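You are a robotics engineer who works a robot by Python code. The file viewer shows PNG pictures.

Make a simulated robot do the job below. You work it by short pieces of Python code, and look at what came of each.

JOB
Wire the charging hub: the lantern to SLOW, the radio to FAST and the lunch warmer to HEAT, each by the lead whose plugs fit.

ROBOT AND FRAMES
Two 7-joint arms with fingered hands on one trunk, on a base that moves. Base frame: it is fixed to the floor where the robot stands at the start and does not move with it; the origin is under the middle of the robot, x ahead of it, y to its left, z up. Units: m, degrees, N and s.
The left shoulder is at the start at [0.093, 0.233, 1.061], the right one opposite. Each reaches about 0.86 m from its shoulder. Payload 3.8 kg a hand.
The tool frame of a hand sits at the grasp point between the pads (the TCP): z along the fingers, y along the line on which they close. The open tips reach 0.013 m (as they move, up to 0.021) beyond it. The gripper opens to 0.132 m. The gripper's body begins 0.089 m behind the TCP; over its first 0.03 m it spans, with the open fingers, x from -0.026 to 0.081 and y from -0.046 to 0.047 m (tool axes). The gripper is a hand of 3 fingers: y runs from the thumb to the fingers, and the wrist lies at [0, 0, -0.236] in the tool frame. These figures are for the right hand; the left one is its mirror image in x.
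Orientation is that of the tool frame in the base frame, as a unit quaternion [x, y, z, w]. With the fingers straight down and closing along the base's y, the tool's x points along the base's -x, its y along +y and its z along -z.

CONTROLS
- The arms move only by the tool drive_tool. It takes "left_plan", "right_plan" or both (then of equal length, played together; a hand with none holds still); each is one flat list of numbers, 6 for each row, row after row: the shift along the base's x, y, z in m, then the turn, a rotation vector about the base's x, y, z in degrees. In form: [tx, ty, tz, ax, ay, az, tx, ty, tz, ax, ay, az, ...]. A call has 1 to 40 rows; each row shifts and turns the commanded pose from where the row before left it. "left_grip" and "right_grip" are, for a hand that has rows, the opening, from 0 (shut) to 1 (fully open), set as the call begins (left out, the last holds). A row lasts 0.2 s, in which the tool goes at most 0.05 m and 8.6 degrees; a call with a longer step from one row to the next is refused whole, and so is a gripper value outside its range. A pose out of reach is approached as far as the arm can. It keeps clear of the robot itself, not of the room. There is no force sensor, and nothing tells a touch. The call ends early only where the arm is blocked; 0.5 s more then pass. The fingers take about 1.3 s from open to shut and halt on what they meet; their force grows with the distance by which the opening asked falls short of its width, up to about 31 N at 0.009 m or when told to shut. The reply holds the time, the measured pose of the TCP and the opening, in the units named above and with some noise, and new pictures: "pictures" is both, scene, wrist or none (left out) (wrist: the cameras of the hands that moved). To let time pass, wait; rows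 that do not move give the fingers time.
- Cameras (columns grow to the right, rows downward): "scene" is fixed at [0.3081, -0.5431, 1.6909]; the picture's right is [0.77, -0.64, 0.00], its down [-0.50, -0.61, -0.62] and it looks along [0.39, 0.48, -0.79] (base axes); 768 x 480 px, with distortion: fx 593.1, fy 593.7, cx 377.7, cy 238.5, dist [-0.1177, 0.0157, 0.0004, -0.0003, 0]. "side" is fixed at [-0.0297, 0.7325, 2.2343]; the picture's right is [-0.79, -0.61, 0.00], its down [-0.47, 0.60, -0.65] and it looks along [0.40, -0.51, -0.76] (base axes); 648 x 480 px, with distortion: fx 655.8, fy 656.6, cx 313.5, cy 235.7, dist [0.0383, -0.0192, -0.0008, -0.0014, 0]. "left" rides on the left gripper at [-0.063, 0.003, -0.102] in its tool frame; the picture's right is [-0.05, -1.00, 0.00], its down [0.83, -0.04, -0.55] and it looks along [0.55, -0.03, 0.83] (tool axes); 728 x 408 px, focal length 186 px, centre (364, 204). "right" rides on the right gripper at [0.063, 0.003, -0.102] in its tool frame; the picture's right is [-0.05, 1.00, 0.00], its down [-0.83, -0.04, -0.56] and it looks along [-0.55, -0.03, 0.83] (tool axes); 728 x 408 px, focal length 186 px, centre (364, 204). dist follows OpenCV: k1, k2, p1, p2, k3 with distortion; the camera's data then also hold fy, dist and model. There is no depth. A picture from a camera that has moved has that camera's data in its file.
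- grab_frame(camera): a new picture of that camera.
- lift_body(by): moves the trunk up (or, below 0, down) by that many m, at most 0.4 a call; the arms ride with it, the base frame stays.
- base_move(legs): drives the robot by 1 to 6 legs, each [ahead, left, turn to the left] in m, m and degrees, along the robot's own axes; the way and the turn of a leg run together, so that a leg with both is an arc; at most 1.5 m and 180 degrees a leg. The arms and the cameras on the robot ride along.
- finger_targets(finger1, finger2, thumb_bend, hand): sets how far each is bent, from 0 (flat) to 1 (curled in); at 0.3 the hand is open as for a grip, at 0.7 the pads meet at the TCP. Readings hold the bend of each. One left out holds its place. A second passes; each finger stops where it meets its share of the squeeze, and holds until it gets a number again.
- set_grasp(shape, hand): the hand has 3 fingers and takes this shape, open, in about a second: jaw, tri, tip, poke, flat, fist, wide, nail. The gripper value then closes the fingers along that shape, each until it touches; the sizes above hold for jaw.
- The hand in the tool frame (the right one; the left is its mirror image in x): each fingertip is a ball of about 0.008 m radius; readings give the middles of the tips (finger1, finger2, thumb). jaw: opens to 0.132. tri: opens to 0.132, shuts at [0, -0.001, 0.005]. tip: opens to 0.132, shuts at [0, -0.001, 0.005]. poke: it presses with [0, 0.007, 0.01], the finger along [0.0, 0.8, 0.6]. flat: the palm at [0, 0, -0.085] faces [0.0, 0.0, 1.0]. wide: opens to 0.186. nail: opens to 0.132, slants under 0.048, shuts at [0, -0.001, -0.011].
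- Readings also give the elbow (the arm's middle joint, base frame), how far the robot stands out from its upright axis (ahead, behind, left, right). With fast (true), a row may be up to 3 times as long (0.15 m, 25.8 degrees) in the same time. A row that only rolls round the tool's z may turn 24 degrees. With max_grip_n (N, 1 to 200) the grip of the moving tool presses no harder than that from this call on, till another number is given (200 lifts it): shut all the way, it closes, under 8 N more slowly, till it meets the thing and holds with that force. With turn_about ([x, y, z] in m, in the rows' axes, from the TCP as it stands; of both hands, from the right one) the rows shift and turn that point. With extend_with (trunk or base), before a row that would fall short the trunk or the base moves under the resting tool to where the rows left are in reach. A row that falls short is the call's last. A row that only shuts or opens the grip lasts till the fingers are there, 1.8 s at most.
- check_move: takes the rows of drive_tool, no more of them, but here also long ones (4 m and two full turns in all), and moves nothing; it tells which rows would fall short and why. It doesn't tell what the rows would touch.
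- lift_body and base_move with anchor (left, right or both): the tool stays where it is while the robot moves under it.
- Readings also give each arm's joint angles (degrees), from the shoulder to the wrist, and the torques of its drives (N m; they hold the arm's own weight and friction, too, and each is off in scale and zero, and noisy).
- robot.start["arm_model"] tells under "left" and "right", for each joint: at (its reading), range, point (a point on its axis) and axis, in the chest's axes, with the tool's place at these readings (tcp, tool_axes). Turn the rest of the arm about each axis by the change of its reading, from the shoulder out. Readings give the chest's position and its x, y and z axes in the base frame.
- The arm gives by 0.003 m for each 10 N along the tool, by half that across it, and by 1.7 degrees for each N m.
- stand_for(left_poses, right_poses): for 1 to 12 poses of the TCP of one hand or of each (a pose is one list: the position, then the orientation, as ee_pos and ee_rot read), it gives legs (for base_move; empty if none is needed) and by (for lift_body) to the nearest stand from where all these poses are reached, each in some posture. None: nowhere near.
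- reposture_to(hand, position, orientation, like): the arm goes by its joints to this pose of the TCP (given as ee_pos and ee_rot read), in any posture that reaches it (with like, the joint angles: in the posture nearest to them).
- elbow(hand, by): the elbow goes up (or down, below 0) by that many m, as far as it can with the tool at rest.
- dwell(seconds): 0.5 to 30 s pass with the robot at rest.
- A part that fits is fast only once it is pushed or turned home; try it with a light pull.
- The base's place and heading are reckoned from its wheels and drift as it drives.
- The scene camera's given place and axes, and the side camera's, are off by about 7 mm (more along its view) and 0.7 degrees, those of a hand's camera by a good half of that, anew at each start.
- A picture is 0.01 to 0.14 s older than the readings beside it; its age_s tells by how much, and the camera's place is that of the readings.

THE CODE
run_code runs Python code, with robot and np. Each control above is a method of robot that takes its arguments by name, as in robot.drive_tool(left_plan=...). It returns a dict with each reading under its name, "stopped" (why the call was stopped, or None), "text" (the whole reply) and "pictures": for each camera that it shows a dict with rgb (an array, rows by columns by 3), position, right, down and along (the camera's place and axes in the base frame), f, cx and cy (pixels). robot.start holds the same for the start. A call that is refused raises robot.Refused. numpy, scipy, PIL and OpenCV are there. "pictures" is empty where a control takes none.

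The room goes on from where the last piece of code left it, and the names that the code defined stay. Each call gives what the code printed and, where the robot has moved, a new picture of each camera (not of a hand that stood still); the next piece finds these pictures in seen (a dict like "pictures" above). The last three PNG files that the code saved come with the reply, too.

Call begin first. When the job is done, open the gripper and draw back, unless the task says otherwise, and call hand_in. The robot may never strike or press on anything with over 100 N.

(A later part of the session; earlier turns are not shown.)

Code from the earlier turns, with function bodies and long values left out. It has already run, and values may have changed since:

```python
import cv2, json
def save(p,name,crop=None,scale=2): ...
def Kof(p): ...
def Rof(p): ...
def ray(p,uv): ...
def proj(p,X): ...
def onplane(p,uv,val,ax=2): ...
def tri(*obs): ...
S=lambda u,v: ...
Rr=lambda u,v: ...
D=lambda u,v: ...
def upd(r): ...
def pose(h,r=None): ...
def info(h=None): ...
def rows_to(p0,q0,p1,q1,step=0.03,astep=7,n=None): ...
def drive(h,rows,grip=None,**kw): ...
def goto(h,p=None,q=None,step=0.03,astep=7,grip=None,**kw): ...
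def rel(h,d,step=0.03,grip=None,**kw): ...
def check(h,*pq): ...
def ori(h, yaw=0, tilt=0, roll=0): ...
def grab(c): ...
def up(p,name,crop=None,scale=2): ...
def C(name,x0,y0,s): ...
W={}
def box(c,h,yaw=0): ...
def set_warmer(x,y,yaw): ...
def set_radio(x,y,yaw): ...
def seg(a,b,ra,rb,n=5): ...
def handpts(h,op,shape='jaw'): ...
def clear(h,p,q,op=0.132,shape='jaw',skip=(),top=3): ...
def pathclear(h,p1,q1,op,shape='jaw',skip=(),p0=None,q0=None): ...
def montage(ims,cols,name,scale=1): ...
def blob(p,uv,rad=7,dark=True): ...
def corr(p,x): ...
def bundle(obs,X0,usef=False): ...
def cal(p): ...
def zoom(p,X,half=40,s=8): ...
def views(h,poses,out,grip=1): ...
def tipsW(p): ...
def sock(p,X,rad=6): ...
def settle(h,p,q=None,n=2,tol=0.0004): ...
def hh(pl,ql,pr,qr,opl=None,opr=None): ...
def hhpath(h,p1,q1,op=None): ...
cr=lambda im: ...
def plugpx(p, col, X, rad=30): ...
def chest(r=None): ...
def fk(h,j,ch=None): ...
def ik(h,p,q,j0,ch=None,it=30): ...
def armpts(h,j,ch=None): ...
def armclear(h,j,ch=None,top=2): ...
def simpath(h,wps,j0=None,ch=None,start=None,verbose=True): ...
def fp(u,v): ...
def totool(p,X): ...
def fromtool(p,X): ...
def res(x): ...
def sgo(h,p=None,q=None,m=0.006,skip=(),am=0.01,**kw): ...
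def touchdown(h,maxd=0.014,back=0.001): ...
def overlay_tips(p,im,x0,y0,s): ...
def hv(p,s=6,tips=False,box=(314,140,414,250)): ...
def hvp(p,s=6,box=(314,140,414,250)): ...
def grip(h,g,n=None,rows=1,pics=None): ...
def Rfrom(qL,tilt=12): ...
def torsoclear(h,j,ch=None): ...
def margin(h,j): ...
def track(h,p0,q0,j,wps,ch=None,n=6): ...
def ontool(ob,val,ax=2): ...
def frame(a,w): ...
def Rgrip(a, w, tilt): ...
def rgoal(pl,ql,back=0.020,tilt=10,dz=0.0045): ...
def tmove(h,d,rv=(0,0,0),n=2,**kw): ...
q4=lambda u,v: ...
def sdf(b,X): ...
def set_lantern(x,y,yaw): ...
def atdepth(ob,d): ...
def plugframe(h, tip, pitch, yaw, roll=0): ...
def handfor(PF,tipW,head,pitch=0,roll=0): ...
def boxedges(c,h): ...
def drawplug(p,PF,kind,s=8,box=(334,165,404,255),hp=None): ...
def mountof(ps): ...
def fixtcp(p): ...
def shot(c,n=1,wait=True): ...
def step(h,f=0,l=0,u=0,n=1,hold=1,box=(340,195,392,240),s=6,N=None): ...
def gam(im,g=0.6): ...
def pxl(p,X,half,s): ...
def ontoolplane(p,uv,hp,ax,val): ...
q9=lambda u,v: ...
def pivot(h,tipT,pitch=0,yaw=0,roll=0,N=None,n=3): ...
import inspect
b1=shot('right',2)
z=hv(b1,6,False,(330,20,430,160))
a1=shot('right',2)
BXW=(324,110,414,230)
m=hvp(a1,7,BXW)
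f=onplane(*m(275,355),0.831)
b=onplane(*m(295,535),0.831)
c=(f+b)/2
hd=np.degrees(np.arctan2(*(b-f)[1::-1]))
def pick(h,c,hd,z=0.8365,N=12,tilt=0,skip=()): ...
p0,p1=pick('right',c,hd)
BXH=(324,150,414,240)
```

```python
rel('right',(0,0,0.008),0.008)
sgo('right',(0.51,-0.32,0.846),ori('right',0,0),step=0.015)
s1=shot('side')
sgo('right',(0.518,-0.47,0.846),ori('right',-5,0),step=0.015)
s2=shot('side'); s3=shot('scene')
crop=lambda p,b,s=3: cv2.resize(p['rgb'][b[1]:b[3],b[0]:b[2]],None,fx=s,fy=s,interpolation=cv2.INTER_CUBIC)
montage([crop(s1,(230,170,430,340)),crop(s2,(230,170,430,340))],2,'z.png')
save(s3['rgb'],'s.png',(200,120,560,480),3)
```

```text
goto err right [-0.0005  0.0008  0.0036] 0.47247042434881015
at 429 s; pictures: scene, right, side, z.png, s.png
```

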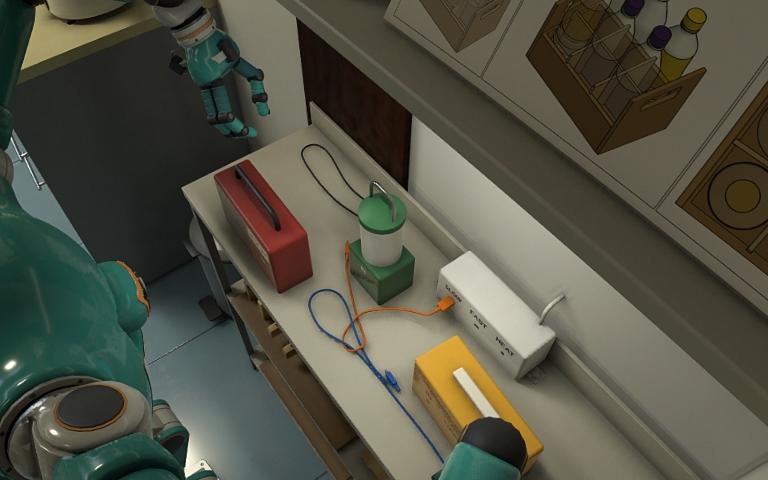

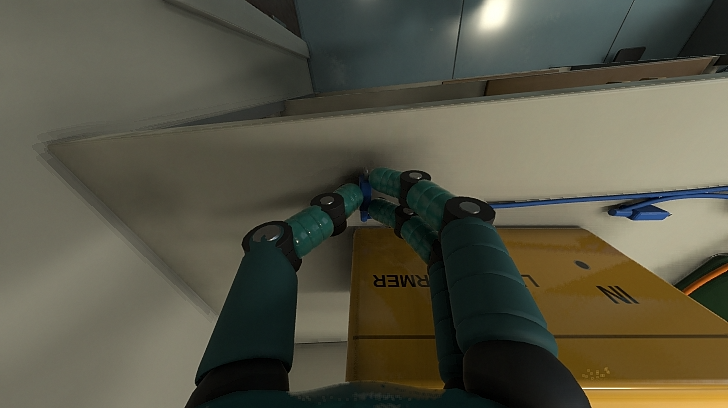

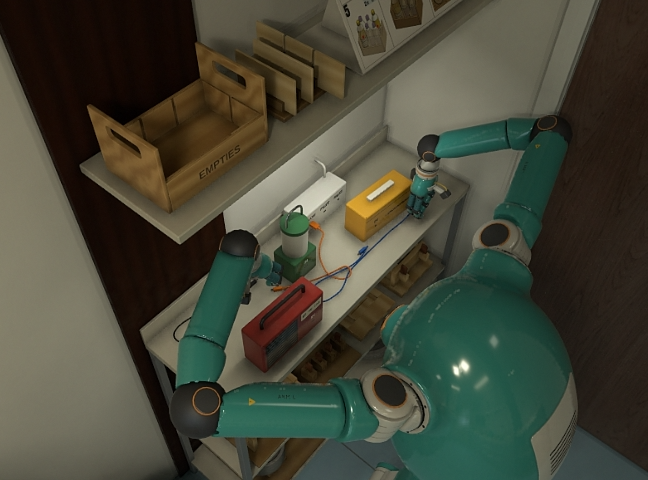

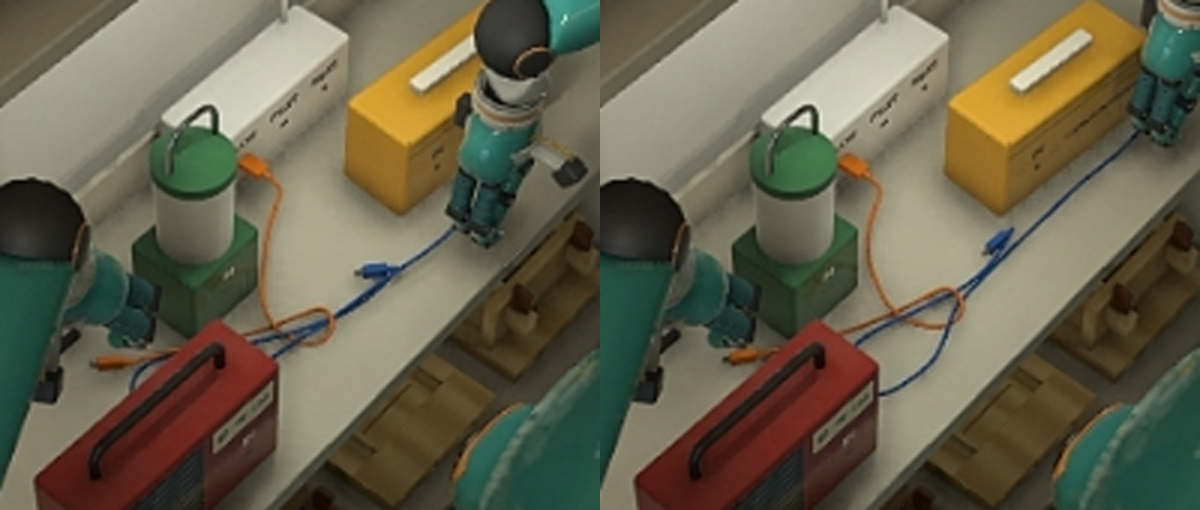

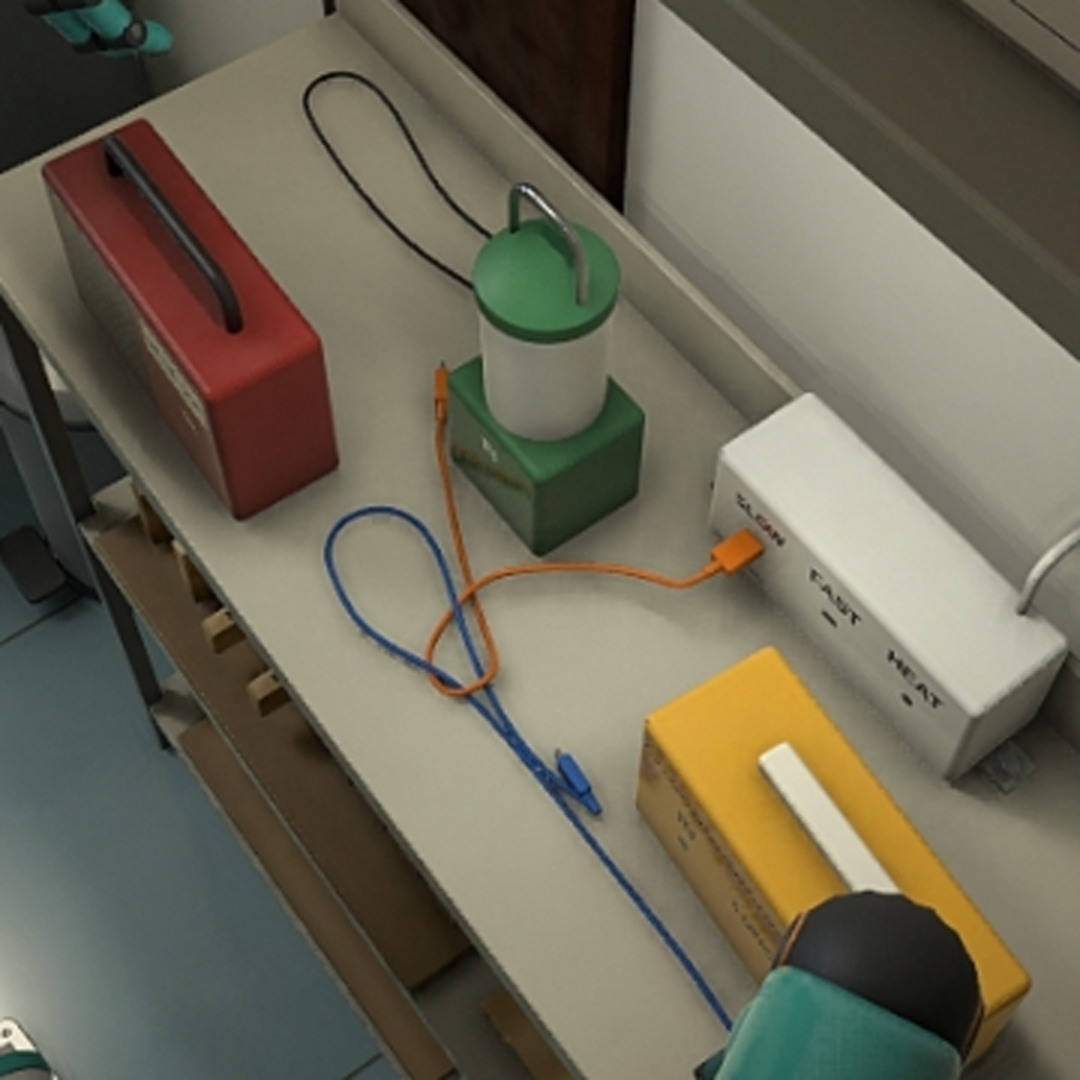

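```python
for roll in (0,-15,-30):
    print(roll); simpath('right',[((0.515,-0.59,0.85),ori('right',-5,0,roll))])
for yaw in (-30,-60):
    print('yaw',yaw); simpath('right',[((0.515,-0.59,0.85),ori('right',yaw,25,0))])
```

```text
0
right [ 0.515 -0.59   0.85 ] j [ 84. 111. -92.  93. 108. -63. -88.] err 0.000 arm (0.018, 'rwall') hand [(0.0097, 'rwall')] elb [ 0.25 -0.55  1.22]
-15
right [ 0.515 -0.59   0.85 ] j [ 85. 110. -90. 104.  87. -66. -68.] err 0.000 arm (0.046, 'rwall') hand [(0.014, 'table')] elb [ 0.25 -0.55  1.21]
-30
right [ 0.515 -0.59   0.85 ] j [ 85. 106. -90. 111.  69. -76. -52.] err 0.000 arm (0.047, 'rwall') hand [(0.0102, 'table')] elb [ 0.28 -0.55  1.2 ]
yaw -30
right [ 0.515 -0.59   0.85 ] j [ 81. 123. -97. 116.  74. -35. -33.] err 0.000 arm (0.046, 'rwall') hand [(0.0139, 'table')] elb [ 0.19 -0.54  1.24]
yaw -60
right [ 0.515 -0.59   0.85 ] j [ 82. 117. -93. 117.  67. -54.   5.] err 0.000 arm (0.046, 'rwall') hand [(0.0139, 'table')] elb [ 0.22 -0.55  1.23]
at 429 s; pictures: none, as the robot has not moved
```

```python
sgo('right',(0.515,-0.53,0.852),ori('right',-30,15),step=0.015)
sgo('right',(0.525,-0.59,0.852),ori('right',-50,25),step=0.015)
s3=shot('scene')
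save(s3['rgb'],'s.png',(260,220,520,480),4)
```

```text
at 432 s; pictures: scene, right, side, s.png
```

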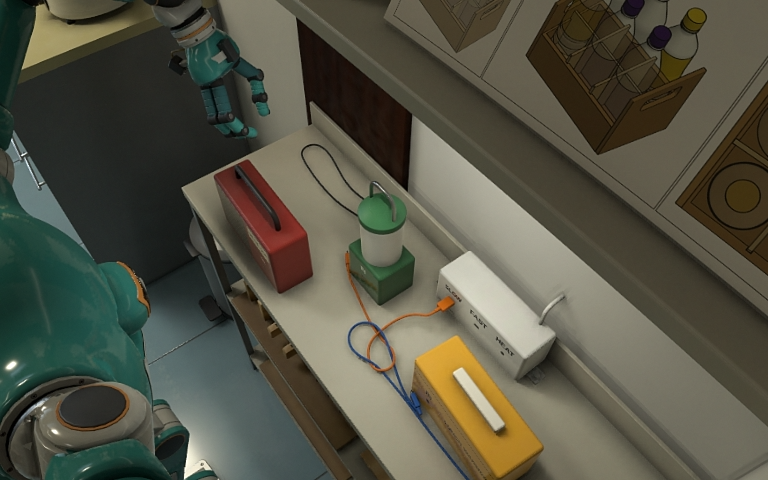

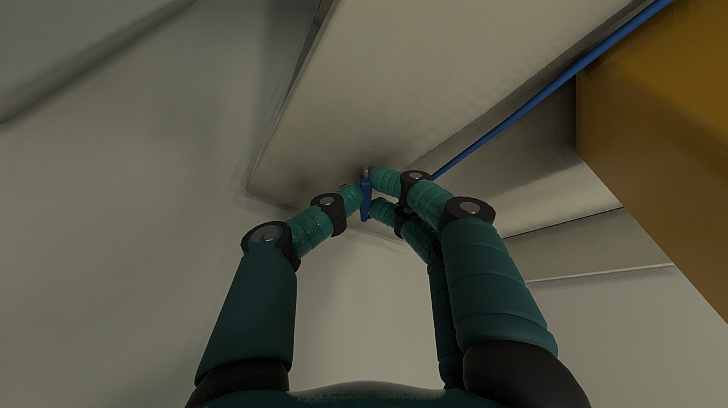

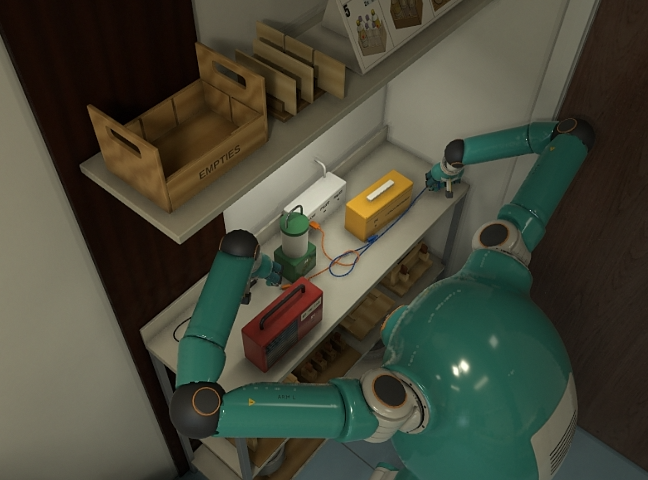

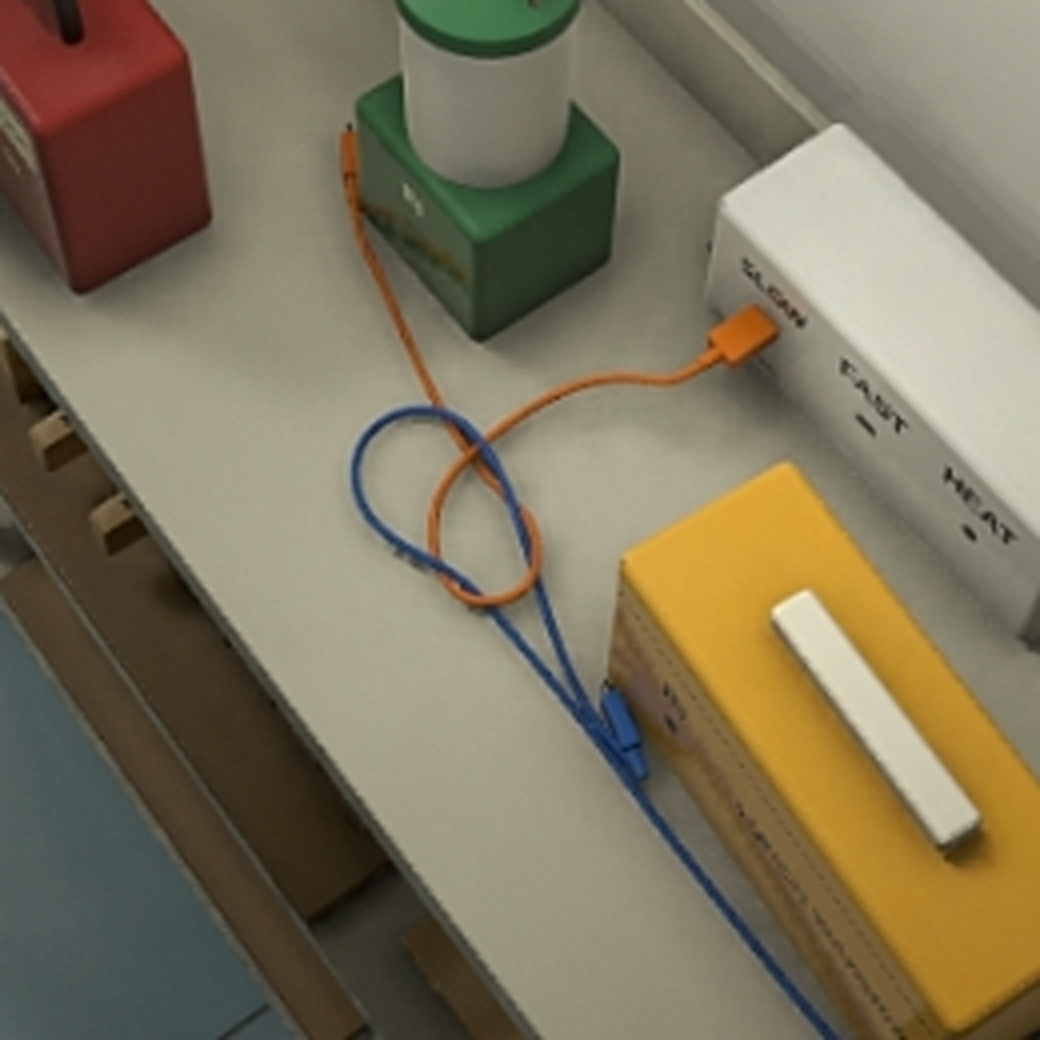

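```python
simpath('right',[((0.51,-0.59,1.0),ori('right',-50,35)),((0.48,-0.59,1.12),ori('right',-50,50))])
sgo('right',(0.51,-0.59,1.0),ori('right',-50,35),step=0.012)
s3=shot('scene')
save(s3['rgb'],'s.png',(260,220,520,480),4)
```

```text
right [ 0.51 -0.59  1.  ] j [ 93. 134. -81. 127.  73. -64. -14.] err 0.000 arm (0.048, 'rwall') hand [(0.0412, 'rwall')] elb [ 0.13 -0.53  1.25]
right [ 0.48 -0.59  1.12] j [ 99. 145. -69. 134.  72. -71. -17.] err 0.000 arm (0.069, 'rwall') hand [(0.0425, 'rwall')] elb [ 0.07 -0.5   1.26]
at 435 s; pictures: scene, right, side, s.png
```

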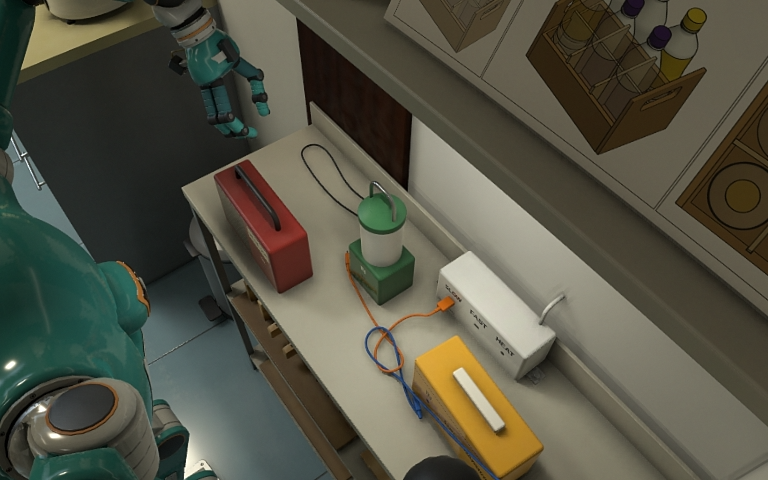

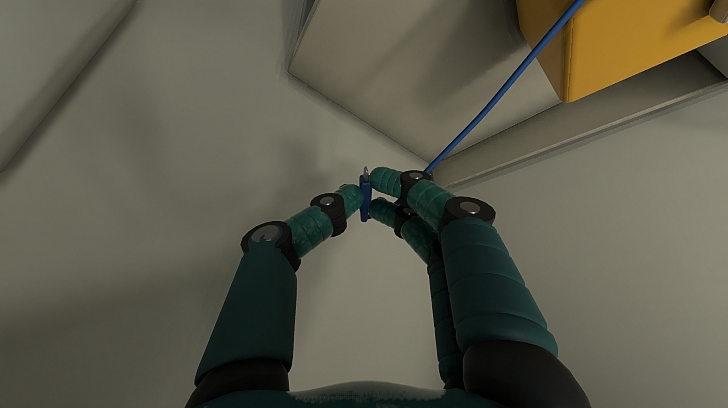

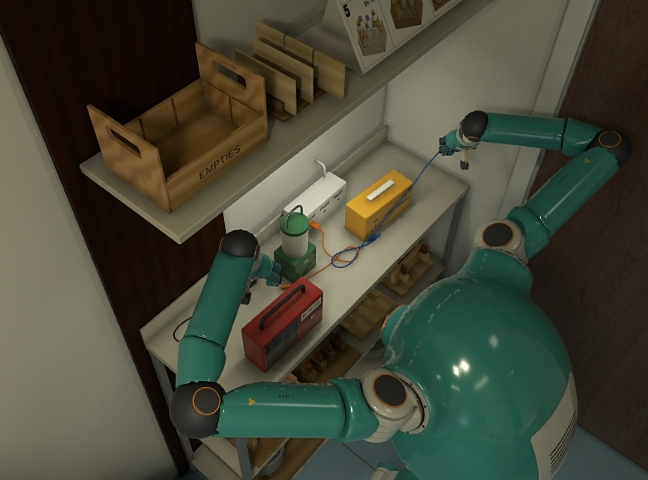

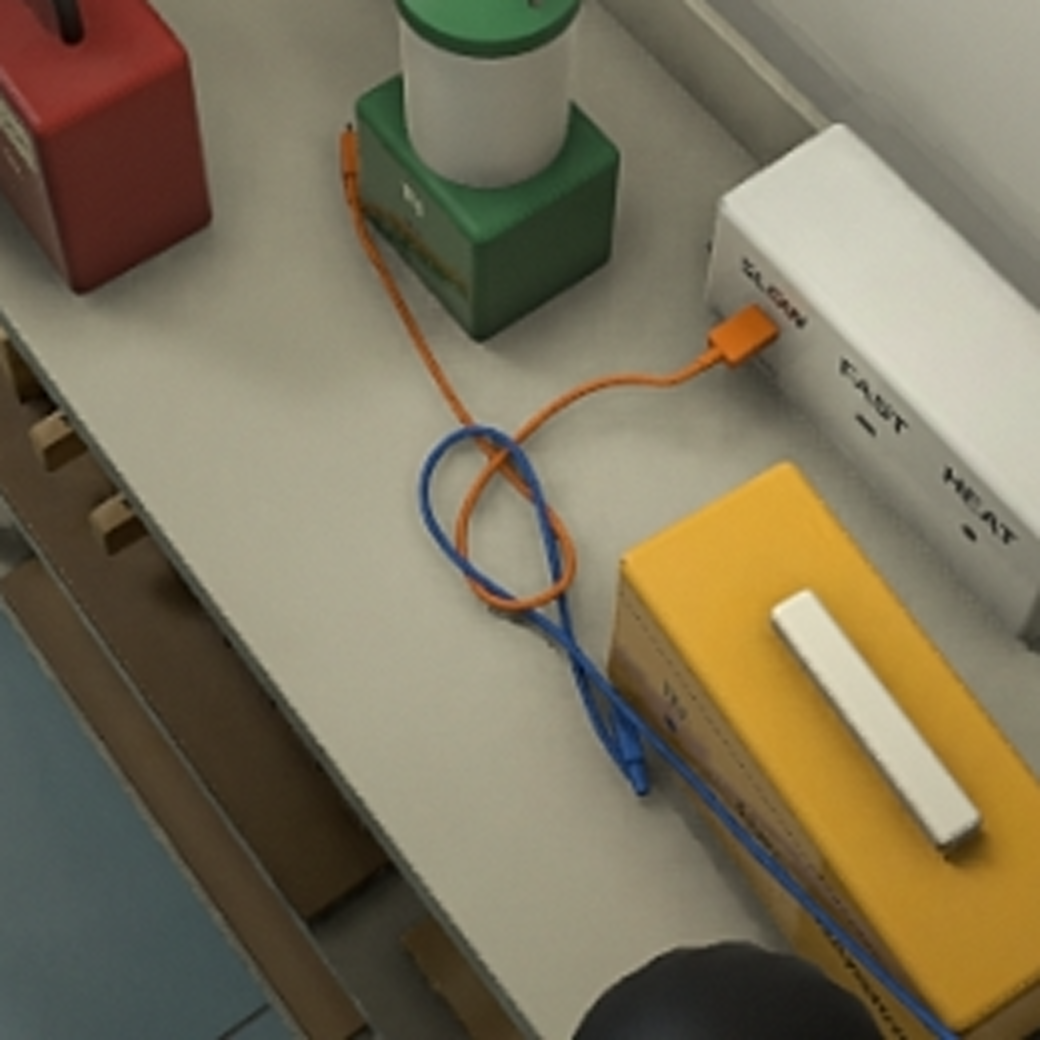

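```python
sgo('right',(0.48,-0.59,1.12),ori('right',-50,50),step=0.012)
s3=shot('scene'); s4=shot('side')
save(s3['rgb'],'s.png',(260,220,520,480),4)
save(s4['rgb'],'s2.png',(260,100,500,320),4)
```

```text
goto err right [-0.0015  0.0029  0.0016] 0.3495684062105424
at 439 s; pictures: scene, right, side, s.png, s2.png
```

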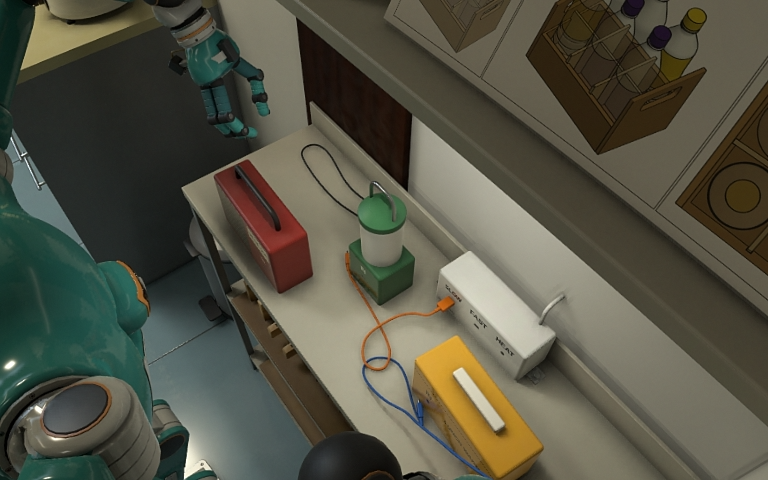

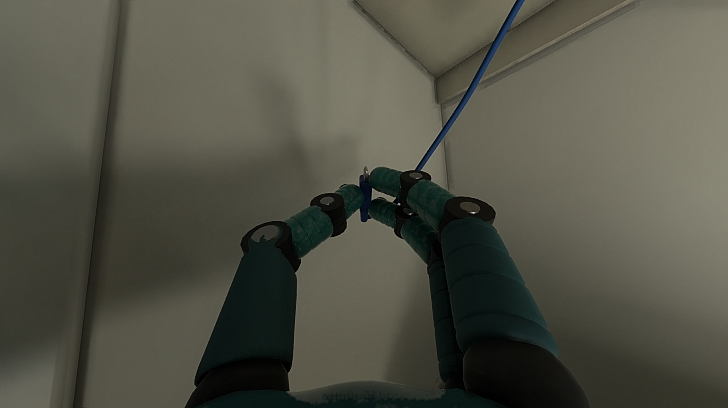

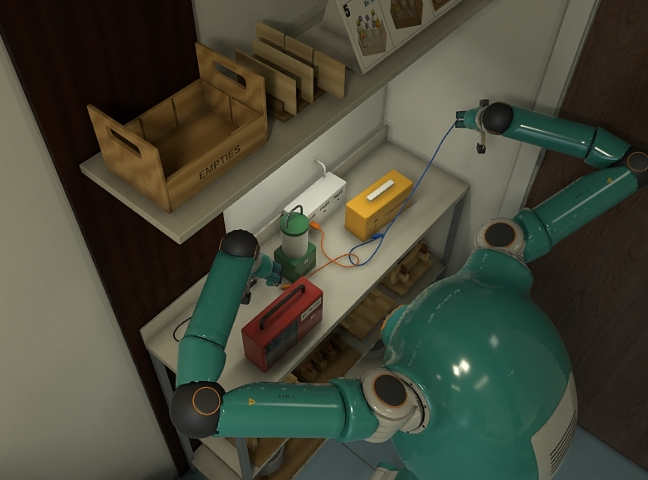

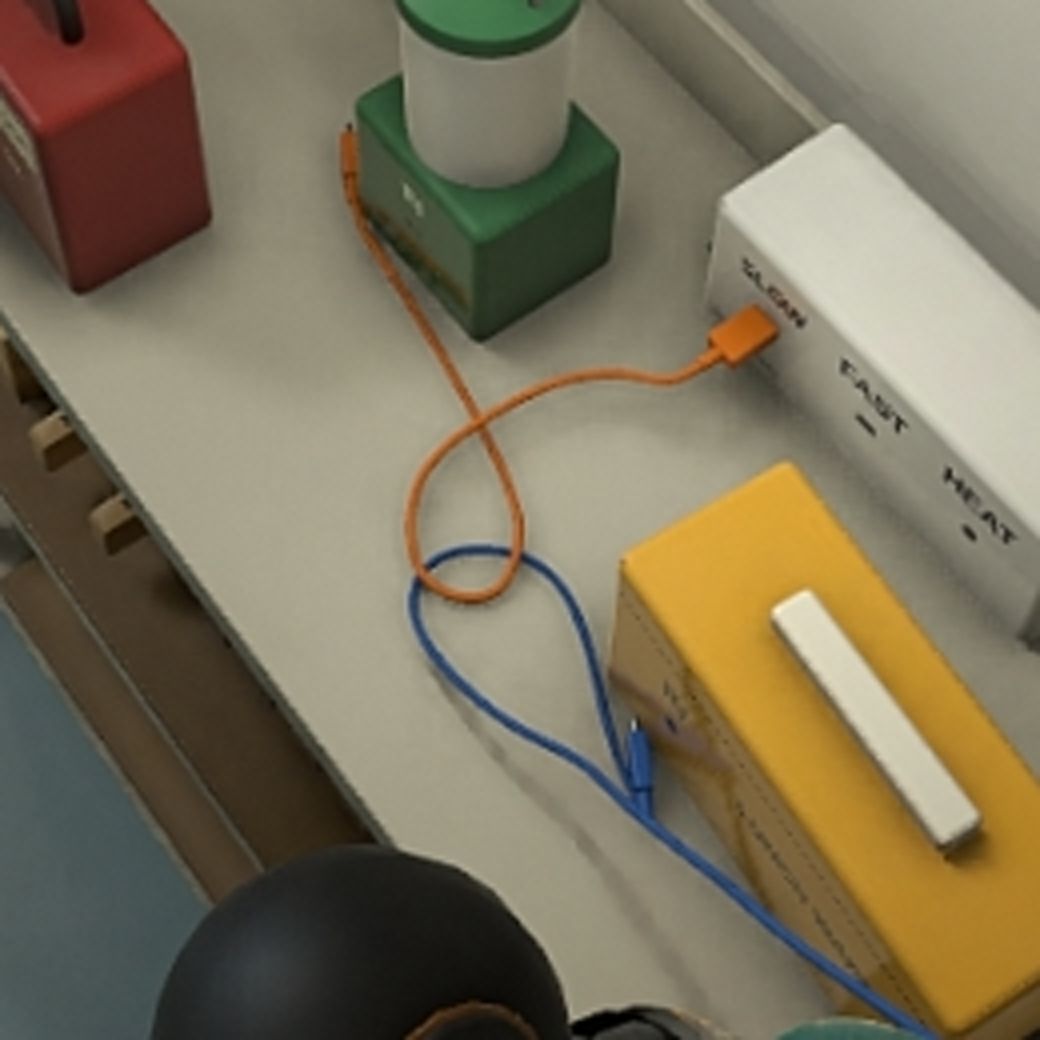

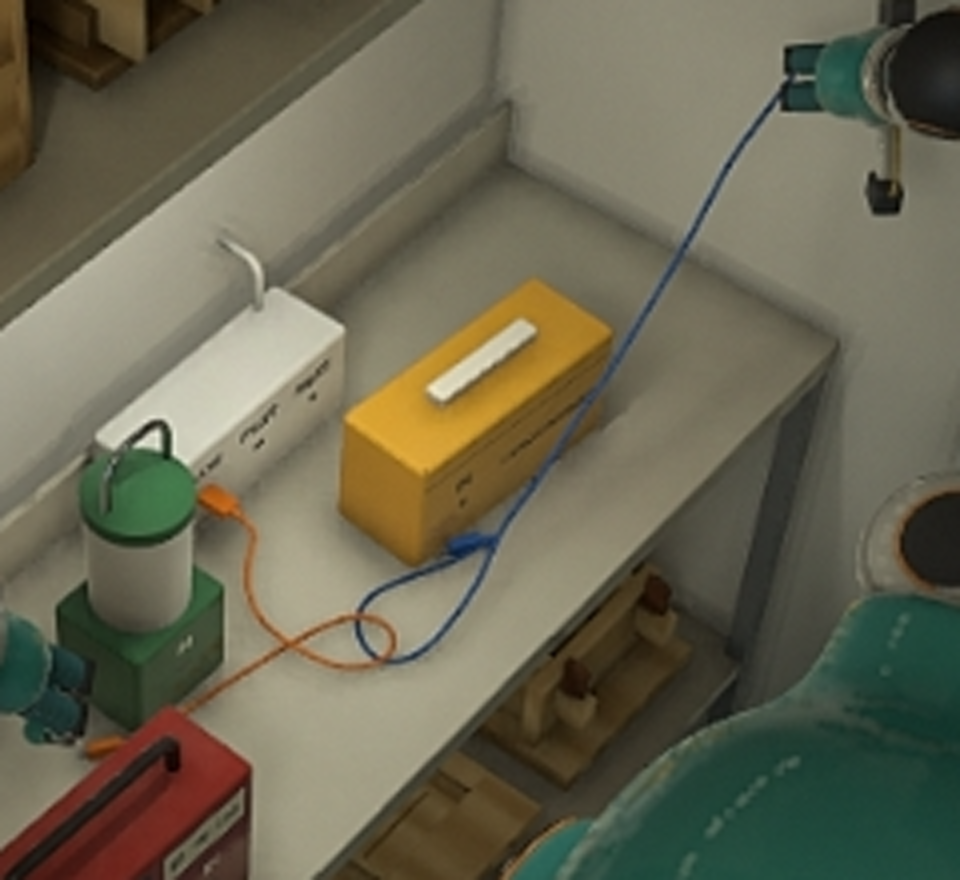

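```python
simpath('right',[((0.49,-0.59,1.21),ori('right',-50,60))])
sgo('right',(0.49,-0.59,1.21),ori('right',-50,60),step=0.012)
s3=shot('scene'); s4=shot('side')
save(s4['rgb'],'s2.png',(260,60,520,320),4)
```

```text
right [ 0.49 -0.59  1.21] j [102. 142. -58. 131.  70. -78. -20.] err 0.000 arm (0.086, 'rwall') hand [(0.0421, 'rwall')] elb [ 0.08 -0.51  1.25]
at 443 s; pictures: scene, right, side, s2.png
```

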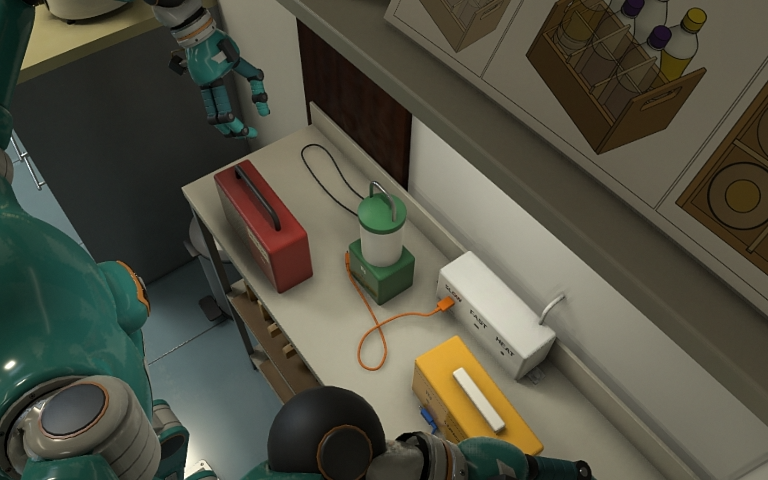

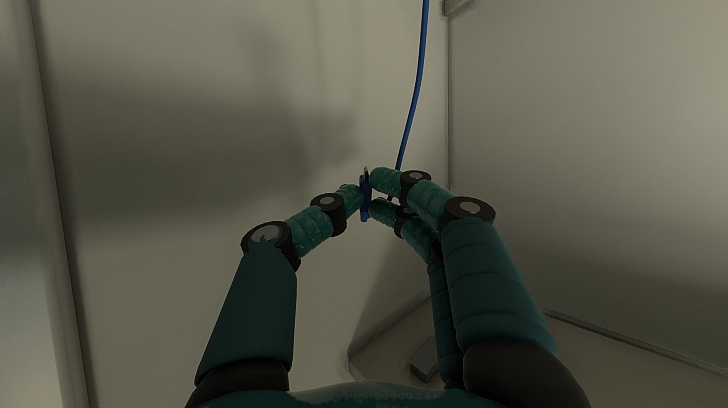

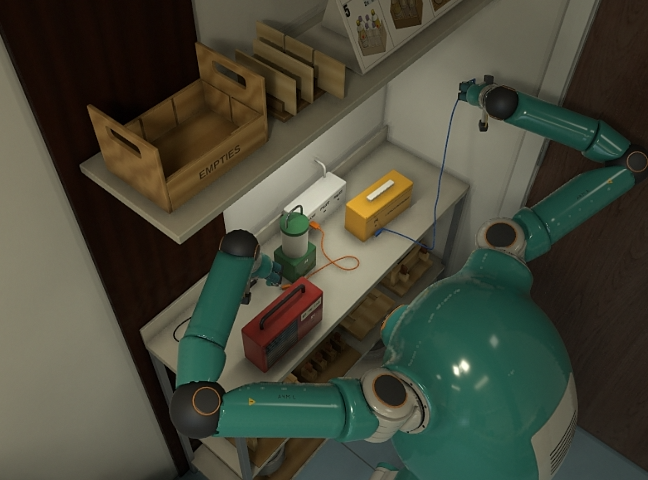

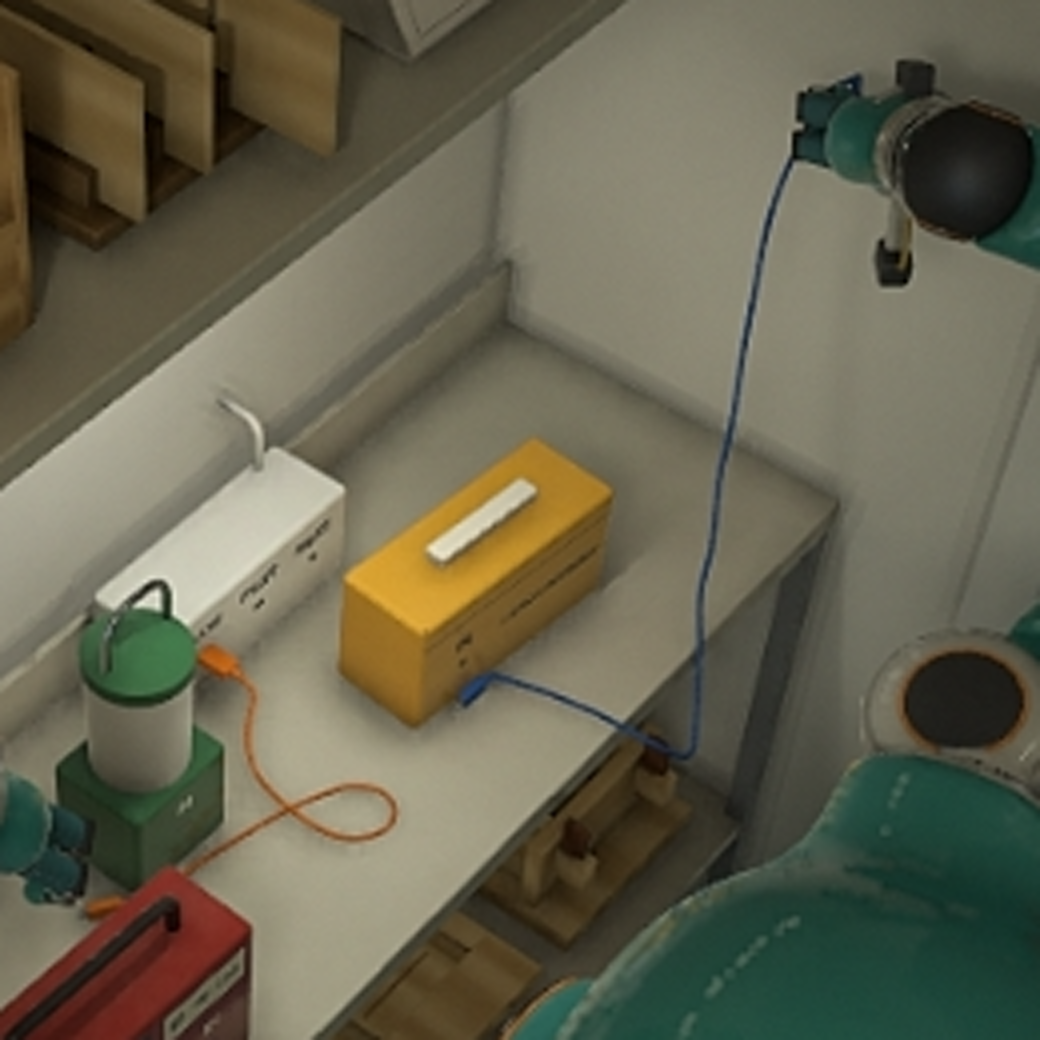

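```python
for h in ('left','right'):
    print(h,[j['range'] for j in robot.start['arm_model'][h]['joints']] if 'joints' in robot.start['arm_model'][h] else robot.start['arm_model'][h])
info()
S=np.array([0.56,-0.15,1.13])
print('right')
jR,_,_=simpath('right',[((0.56,-0.55,1.21),ori('right',-40,60)),((0.57,-0.25,1.15),ori('right',0,50)),((0.57,-0.2,1.06),ori('right',-30,10)),((0.57,-0.17,1.08),ori('right',-90,-40)),(S,ori('right',-110,-85)),(S-[0,0,0.1],ori('right',-110,-80)),(S-[0,0,0.1],ori('right',-150,-80))])
print('left')
simpath('left',[((0.55,0.0,1.08),ori('left',-60,60)),(S-[0,0,0.075],ori('left',-60,88)),(S-[0,0,0.05],ori('left',-60,20)),(S-[0,0,0.05],ori('left',-100,20)),(S-[0,0,0.05],ori('left',-20,20))])
```

```text
left {'at': [134.83, 54.53, -62.98, 80.67, -71.63, 115.16, -27.1], 'range': [[-66.0, 170.0], [-23.0, 147.0], [-147.0, 147.0], [2.0, 144.0], [-164.0, 164.0], [-115.0, 115.0], [-172.0, 172.0]], 'point': [[0.02, 0.1739, 0.0], [0.0345, 0.2326, 0.0332], [0.089, 0.2727, 0.1023], [0.2181, 0.3399, 0.2773], [0.2489, 0.2795, 0.3505], [0.28, 0.1165, 0.4662], [0.3067, 0.1164, 0.4182]], 'axis': [[0.0, -0.9553, -0.2955], [-0.705, -0.2096, 0.6776], [-0.5639, -0.4138, -0.7147], [0.8234, -0.2157, -0.5248], [-0.1536, 0.8056, -0.5722], [0.7779, 0.4557, 0.4327], [-0.4862, 0.0002, 0.8739]], 'slides': [False, False, False, False, False, False, False], 'tcp': [0.3949, 0.1164, 0.2597], 'tool_axes': [[-0.8739, -0.0002, -0.4862], [-0.0001, 1.0, -0.0003], [0.4862, -0.0002, -0.8739]]}
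right {'at': [133.05, 80.98, -62.41, 102.16, 118.11, -115.17, -30.09], 'range': [[-66.0, 170.0], [-23.0, 147.0], [-147.0, 147.0], [2.0, 144.0], [-164.0, 164.0], [-115.0, 115.0], [-172.0, 172.0]], 'point': [[0.02, -0.1739, 0.0], [0.0349, -0.2328, 0.0328], [0.0661, -0.3071, 0.0863], [0.1468, -0.4616, 0.2326], [0.1759, -0.4054, 0.3096], [0.2146, -0.2472, 0.4297], [0.2413, -0.2472, 0.3817]], 'axis': [[0.0, -0.9553, 0.2955], [0.6827, -0.2159, -0.6981], [0.3227, -0.7681, 0.5531], [-0.9087, -0.0879, 0.4081], [0.1909, 0.7819, 0.5934], [0.7556, -0.5029, 0.4196], [0.4859, 0.0009, -0.874]], 'slides': [False, False, False, False, False, False, False], 'tcp': [0.3294, -0.247, 0.2232], 'tool_axes': [[-0.874, 0.0018, -0.4859], [0.0011, 1.0, 0.0016], [0.4859, 0.0009, -0.874]]}
left pos [0.6004 0.1192 1.0812] z [ 0.2106 -0.372  -0.904 ] y [-0.8673 -0.4977  0.0027] open 0.039 bend [0.58, 0.58, 0.58] 
   j [121.8, 79.5, -75.4, 116.9, 112.1, -69.9, -84.2] elb [0.4018, 0.4634, 1.2581] t 443.3
right pos [ 0.4901 -0.5913  1.2101] z [ 0.5577 -0.6645 -0.4973] y [ 0.7656  0.6433 -0.001 ] open 0.0037 bend [0.68, 0.69, 0.69] 
   j [103.1, 141.6, -58.8, 130.7, 69.9, -79.6, -20.4] elb [0.0817, -0.509, 1.2478] t 443.3
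right
right [ 0.56 -0.55  1.21] j [102. 131. -57. 127.  69. -77. -22.] err 0.000 arm (0.065, 'rwall') hand [(0.079, 'rwall')] elb [ 0.14 -0.53  1.25]
right [ 0.57 -0.25  1.15] j [ 89.  96. -23. 144.  83. -91. -16.] err 0.000 arm (0.055, 'rwall') hand [(0.1161, 'shelf')] elb [ 0.32 -0.53  1.22]
right [ 0.57 -0.2   1.06] j [  99.   67.  -43.  119.   98. -114.   15.] err 0.000 arm (0.037, 'shelf') hand [(0.0321, 'shelf')] elb [ 0.45 -0.44  1.17]
right [ 0.57 -0.17  1.08] j [ 75.  82. -27. 112. 125. -80.  53.] err 0.000 arm (0.028, 'shelf') hand [(0.0622, 'shelf')] elb [ 0.37 -0.51  1.14]
right [ 0.56 -0.15  1.13] j [ 22.  83.  11. 130. 144. -31.  38.] err 0.000 arm (0.037, 'rwall') hand [(0.0996, 'lhandle')] elb [ 0.26 -0.56  1.08]
right [ 0.56 -0.15  1.03] j [ 18.  78.  -0. 129. 137. -31.  30.] err 0.000 arm (0.037, 'rwall') hand [(0.0635, 'ltop')] elb [ 0.25 -0.55  1.05]
right [ 0.56 -0.15  1.03] j [ 18.  86. -15. 141. 164.  19.   3.] err 0.077 arm (0.031, 'rwall') hand [(0.0724, 'ltop')] elb [ 0.25 -0.56  1.08]
left
left [0.55 0.   1.08] j [111.  79. -73. 143.  61. -36. -36.] err 0.000 arm (0.045, 'shelf') hand [(0.0829, 'rhandle')] elb [0.41 0.47 1.22]
left [ 0.56  -0.15   1.055] j [ 82.  40. -66. 132.  -5. -46. -15.] err 0.000 arm (0.067, 'radio') hand [(0.0413, 'radio')] elb [0.49 0.35 1.02]
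left [ 0.56 -0.15  1.08] j [133.  31. -76.  93. 104. -74. -57.] err 0.000 arm (0.033, 'shelf') hand [(0.0285, 'shelf')] elb [0.5  0.22 1.28]
left [ 0.56 -0.15  1.08] j [ 126.   29.  -68.   83.  112.  -81. -106.] err 0.000 arm (0.026, 'shelf') hand [(0.0212, 'shelf')] elb [0.52 0.22 1.24]
left [ 0.56 -0.15  1.08] j [143.  26. -83.  91. 103. -78. -14.] err 0.000 arm (0.026, 'shelf') hand [(0.0478, 'shelf')] elb [0.47 0.18 1.32]
at 443 s; pictures: none, as the robot has not moved
```

```python
S=np.array([0.57,-0.16,1.15])
route=[((0.57,-0.55,1.21),ori('right',-40,60)),((0.59,-0.35,1.2),ori('right',0,50,10)),((0.59,-0.22,1.18),ori('right',0,15,55)),((0.58,-0.17,1.16),ori('right',0,-10,80)),(S,ori('right',-90,-85))]
simpath('right',route)
check('right',*route)
```

```text
right [ 0.57 -0.55  1.21] j [102. 129. -57. 126.  68. -77. -22.] err 0.000 arm (0.063, 'rwall') hand [(0.0755, 'shelf')] elb [ 0.15 -0.53  1.25]
right [ 0.59 -0.35  1.2 ] j [111. 122. -56. 129. 100. -64. -43.] err 0.000 arm (0.054, 'rwall') hand [(0.067, 'shelf')] elb [ 0.18 -0.54  1.24]
right [ 0.59 -0.22  1.18] j [108. 107. -67. 111. 151. -60. -57.] err 0.000 arm (0.012, 'shelf') hand [(0.0141, 'shelf')] elb [ 0.27 -0.54  1.24]
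right [ 0.58 -0.17  1.16] j [ 66.  82. -27.  98. 164. -73. -68.] err 0.000 arm (0.029, 'shelf') hand [(0.1126, 'lhandle')] elb [ 0.36 -0.52  1.12]
right [ 0.57 -0.16  1.15] j [ 47.  83. -12. 110. 163. -57.  21.] err 0.000 arm (0.053, 'rwall') hand [(0.0988, 'lhandle')] elb [ 0.32 -0.54  1.1 ]
every row is in reach
right fingertips at the last pose, as now bent (base frame): [[0.581, -0.154, 1.162], [0.58, -0.156, 1.138], [0.561, -0.156, 1.15]]
at 443 s; pictures: scene, side
```

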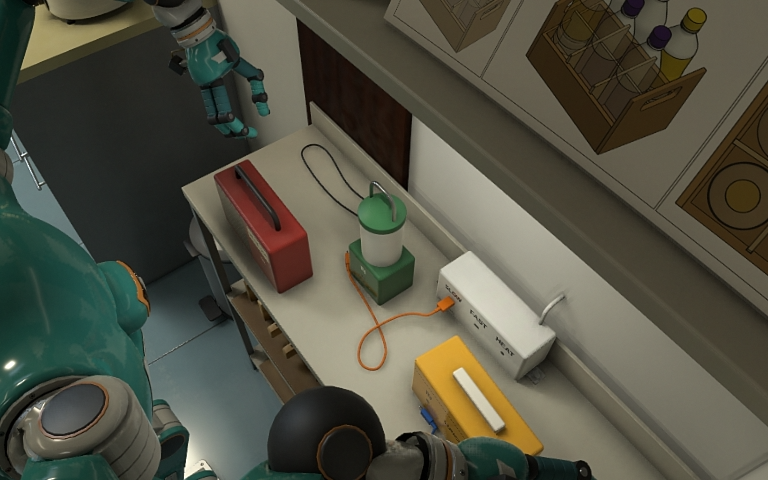

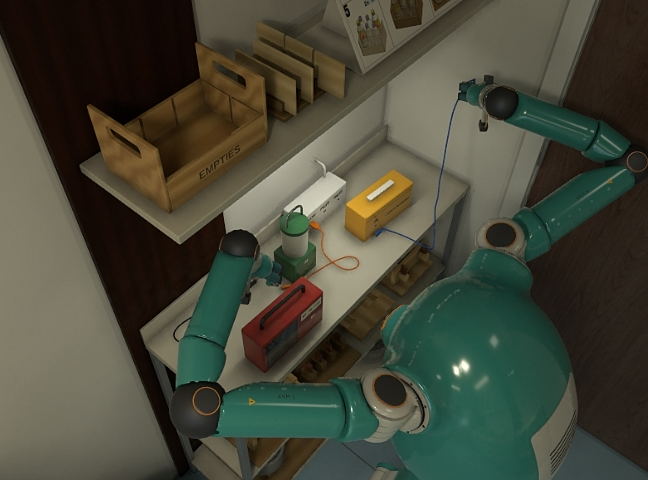

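```python
sgo('right',(0.58,-0.56,1.22),ori('right',-40,62),step=0.02)
sgo('right',(0.59,-0.35,1.2),ori('right',0,55,10),step=0.02)
s4=shot('side'); info('right')
save(s4['rgb'],'s2.png',(260,60,520,320),4)
```

```text
right pos [ 0.5904 -0.3504  1.1996] z [ 0.8177  0.1048 -0.5661] y [-0.0053  0.9846  0.1746] open 0.0031 bend [0.68, 0.69, 0.69] 
   j [110.9, 125.4, -56.5, 132.1, 96.6, -58.8, -40.0] elb [0.1686, -0.5394, 1.241] t 448.2
at 448 s; pictures: scene, right, side, s2.png
```

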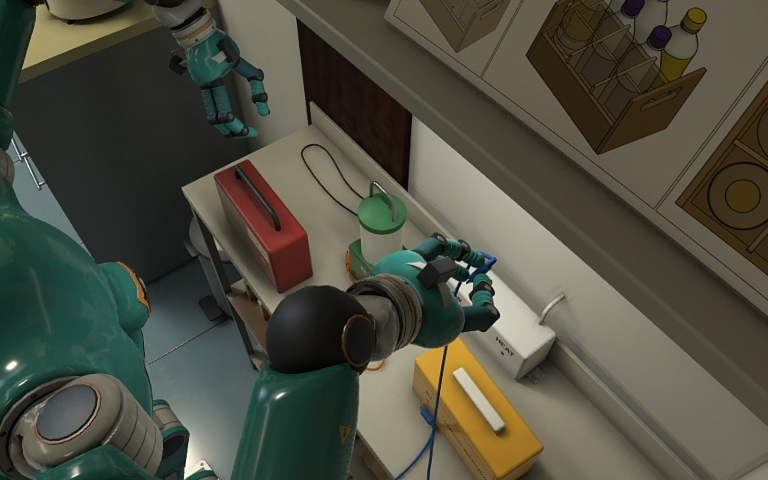

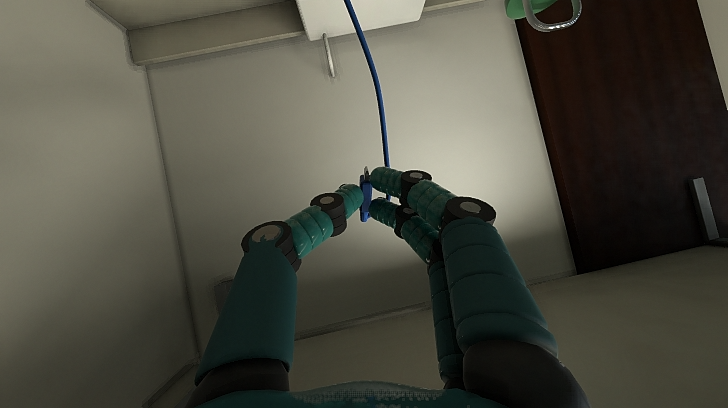

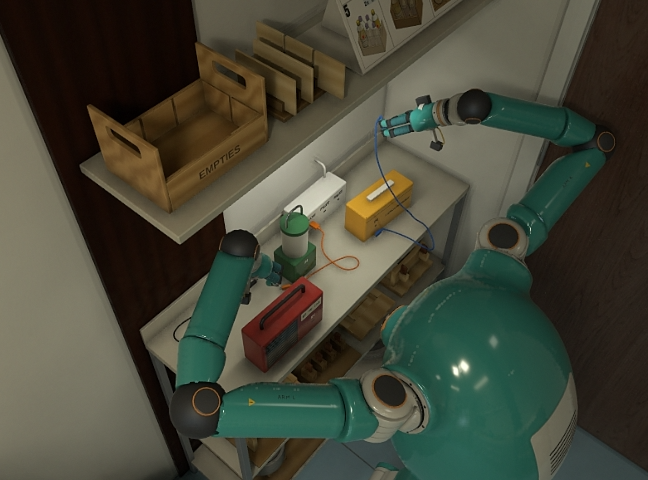

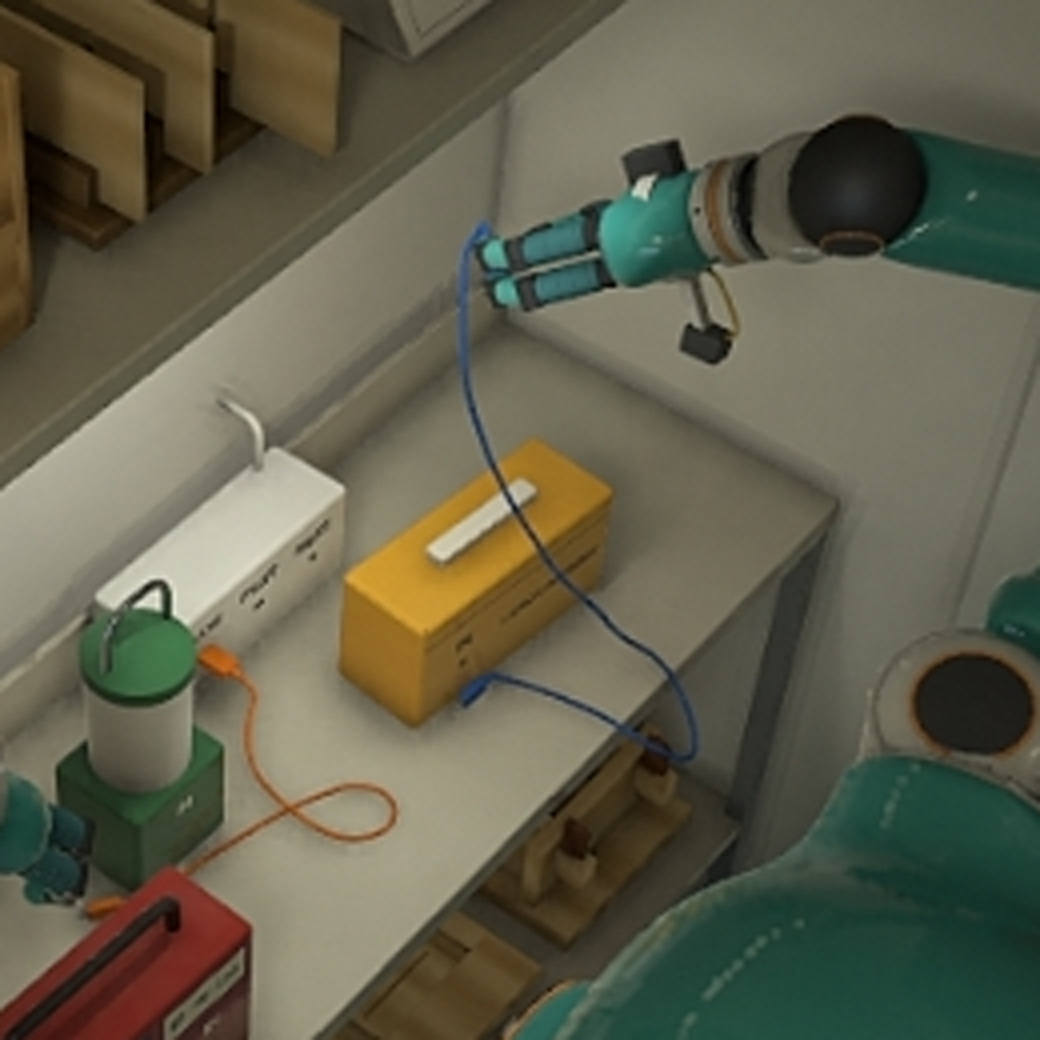

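```python
sgo('right',(0.59,-0.22,1.15),ori('right',0,20,50),step=0.02); info('right')
sgo('right',(0.58,-0.17,1.15),ori('right',0,0,72),step=0.02); info('right')
S=np.array([0.57,-0.15,1.15])
sgo('right',S,ori('right',-100,-78),step=0.02); info('right')
s4=shot('side')
save(s4['rgb'],'s2.png',(220,80,480,340),4)
```

```text
goto err right [0.0014 0.0014 0.005 ] 0.31325680022022434
right pos [ 0.5914 -0.2186  1.155 ] z [ 0.3453  0.7185 -0.6037] y [0.0041 0.6421 0.7666] open 0.0031 bend [0.68, 0.69, 0.69] 
   j [106.3, 109.3, -64.9, 117.2, 141.5, -53.9, -50.7] elb [0.2588, -0.5419, 1.2357] t 450.4
goto err right [-0.0001 -0.0018 -0.0029] 0.18009138214448525
right pos [ 0.5799 -0.1718  1.1471] z [-0.0016  0.9503 -0.3113] y [0.0012 0.3113 0.9503] open 0.0031 bend [0.68, 0.69, 0.69] 
   j [71.4, 95.1, -36.5, 107.0, 165.0, -61.1, -69.1] elb [0.3213, -0.5384, 1.1733] t 452.0
right pos [ 0.5722 -0.1493  1.1504] z [ 0.1727  0.9633 -0.2055] y [ 0.9844 -0.176   0.0023] open 0.0031 bend [0.68, 0.69, 0.69] 
   j [47.0, 96.5, -12.6, 119.1, 165.0, -42.7, 24.4] elb [0.2903, -0.5512, 1.1569] t 455.7
at 456 s; pictures: scene, right, side, s2.png
```

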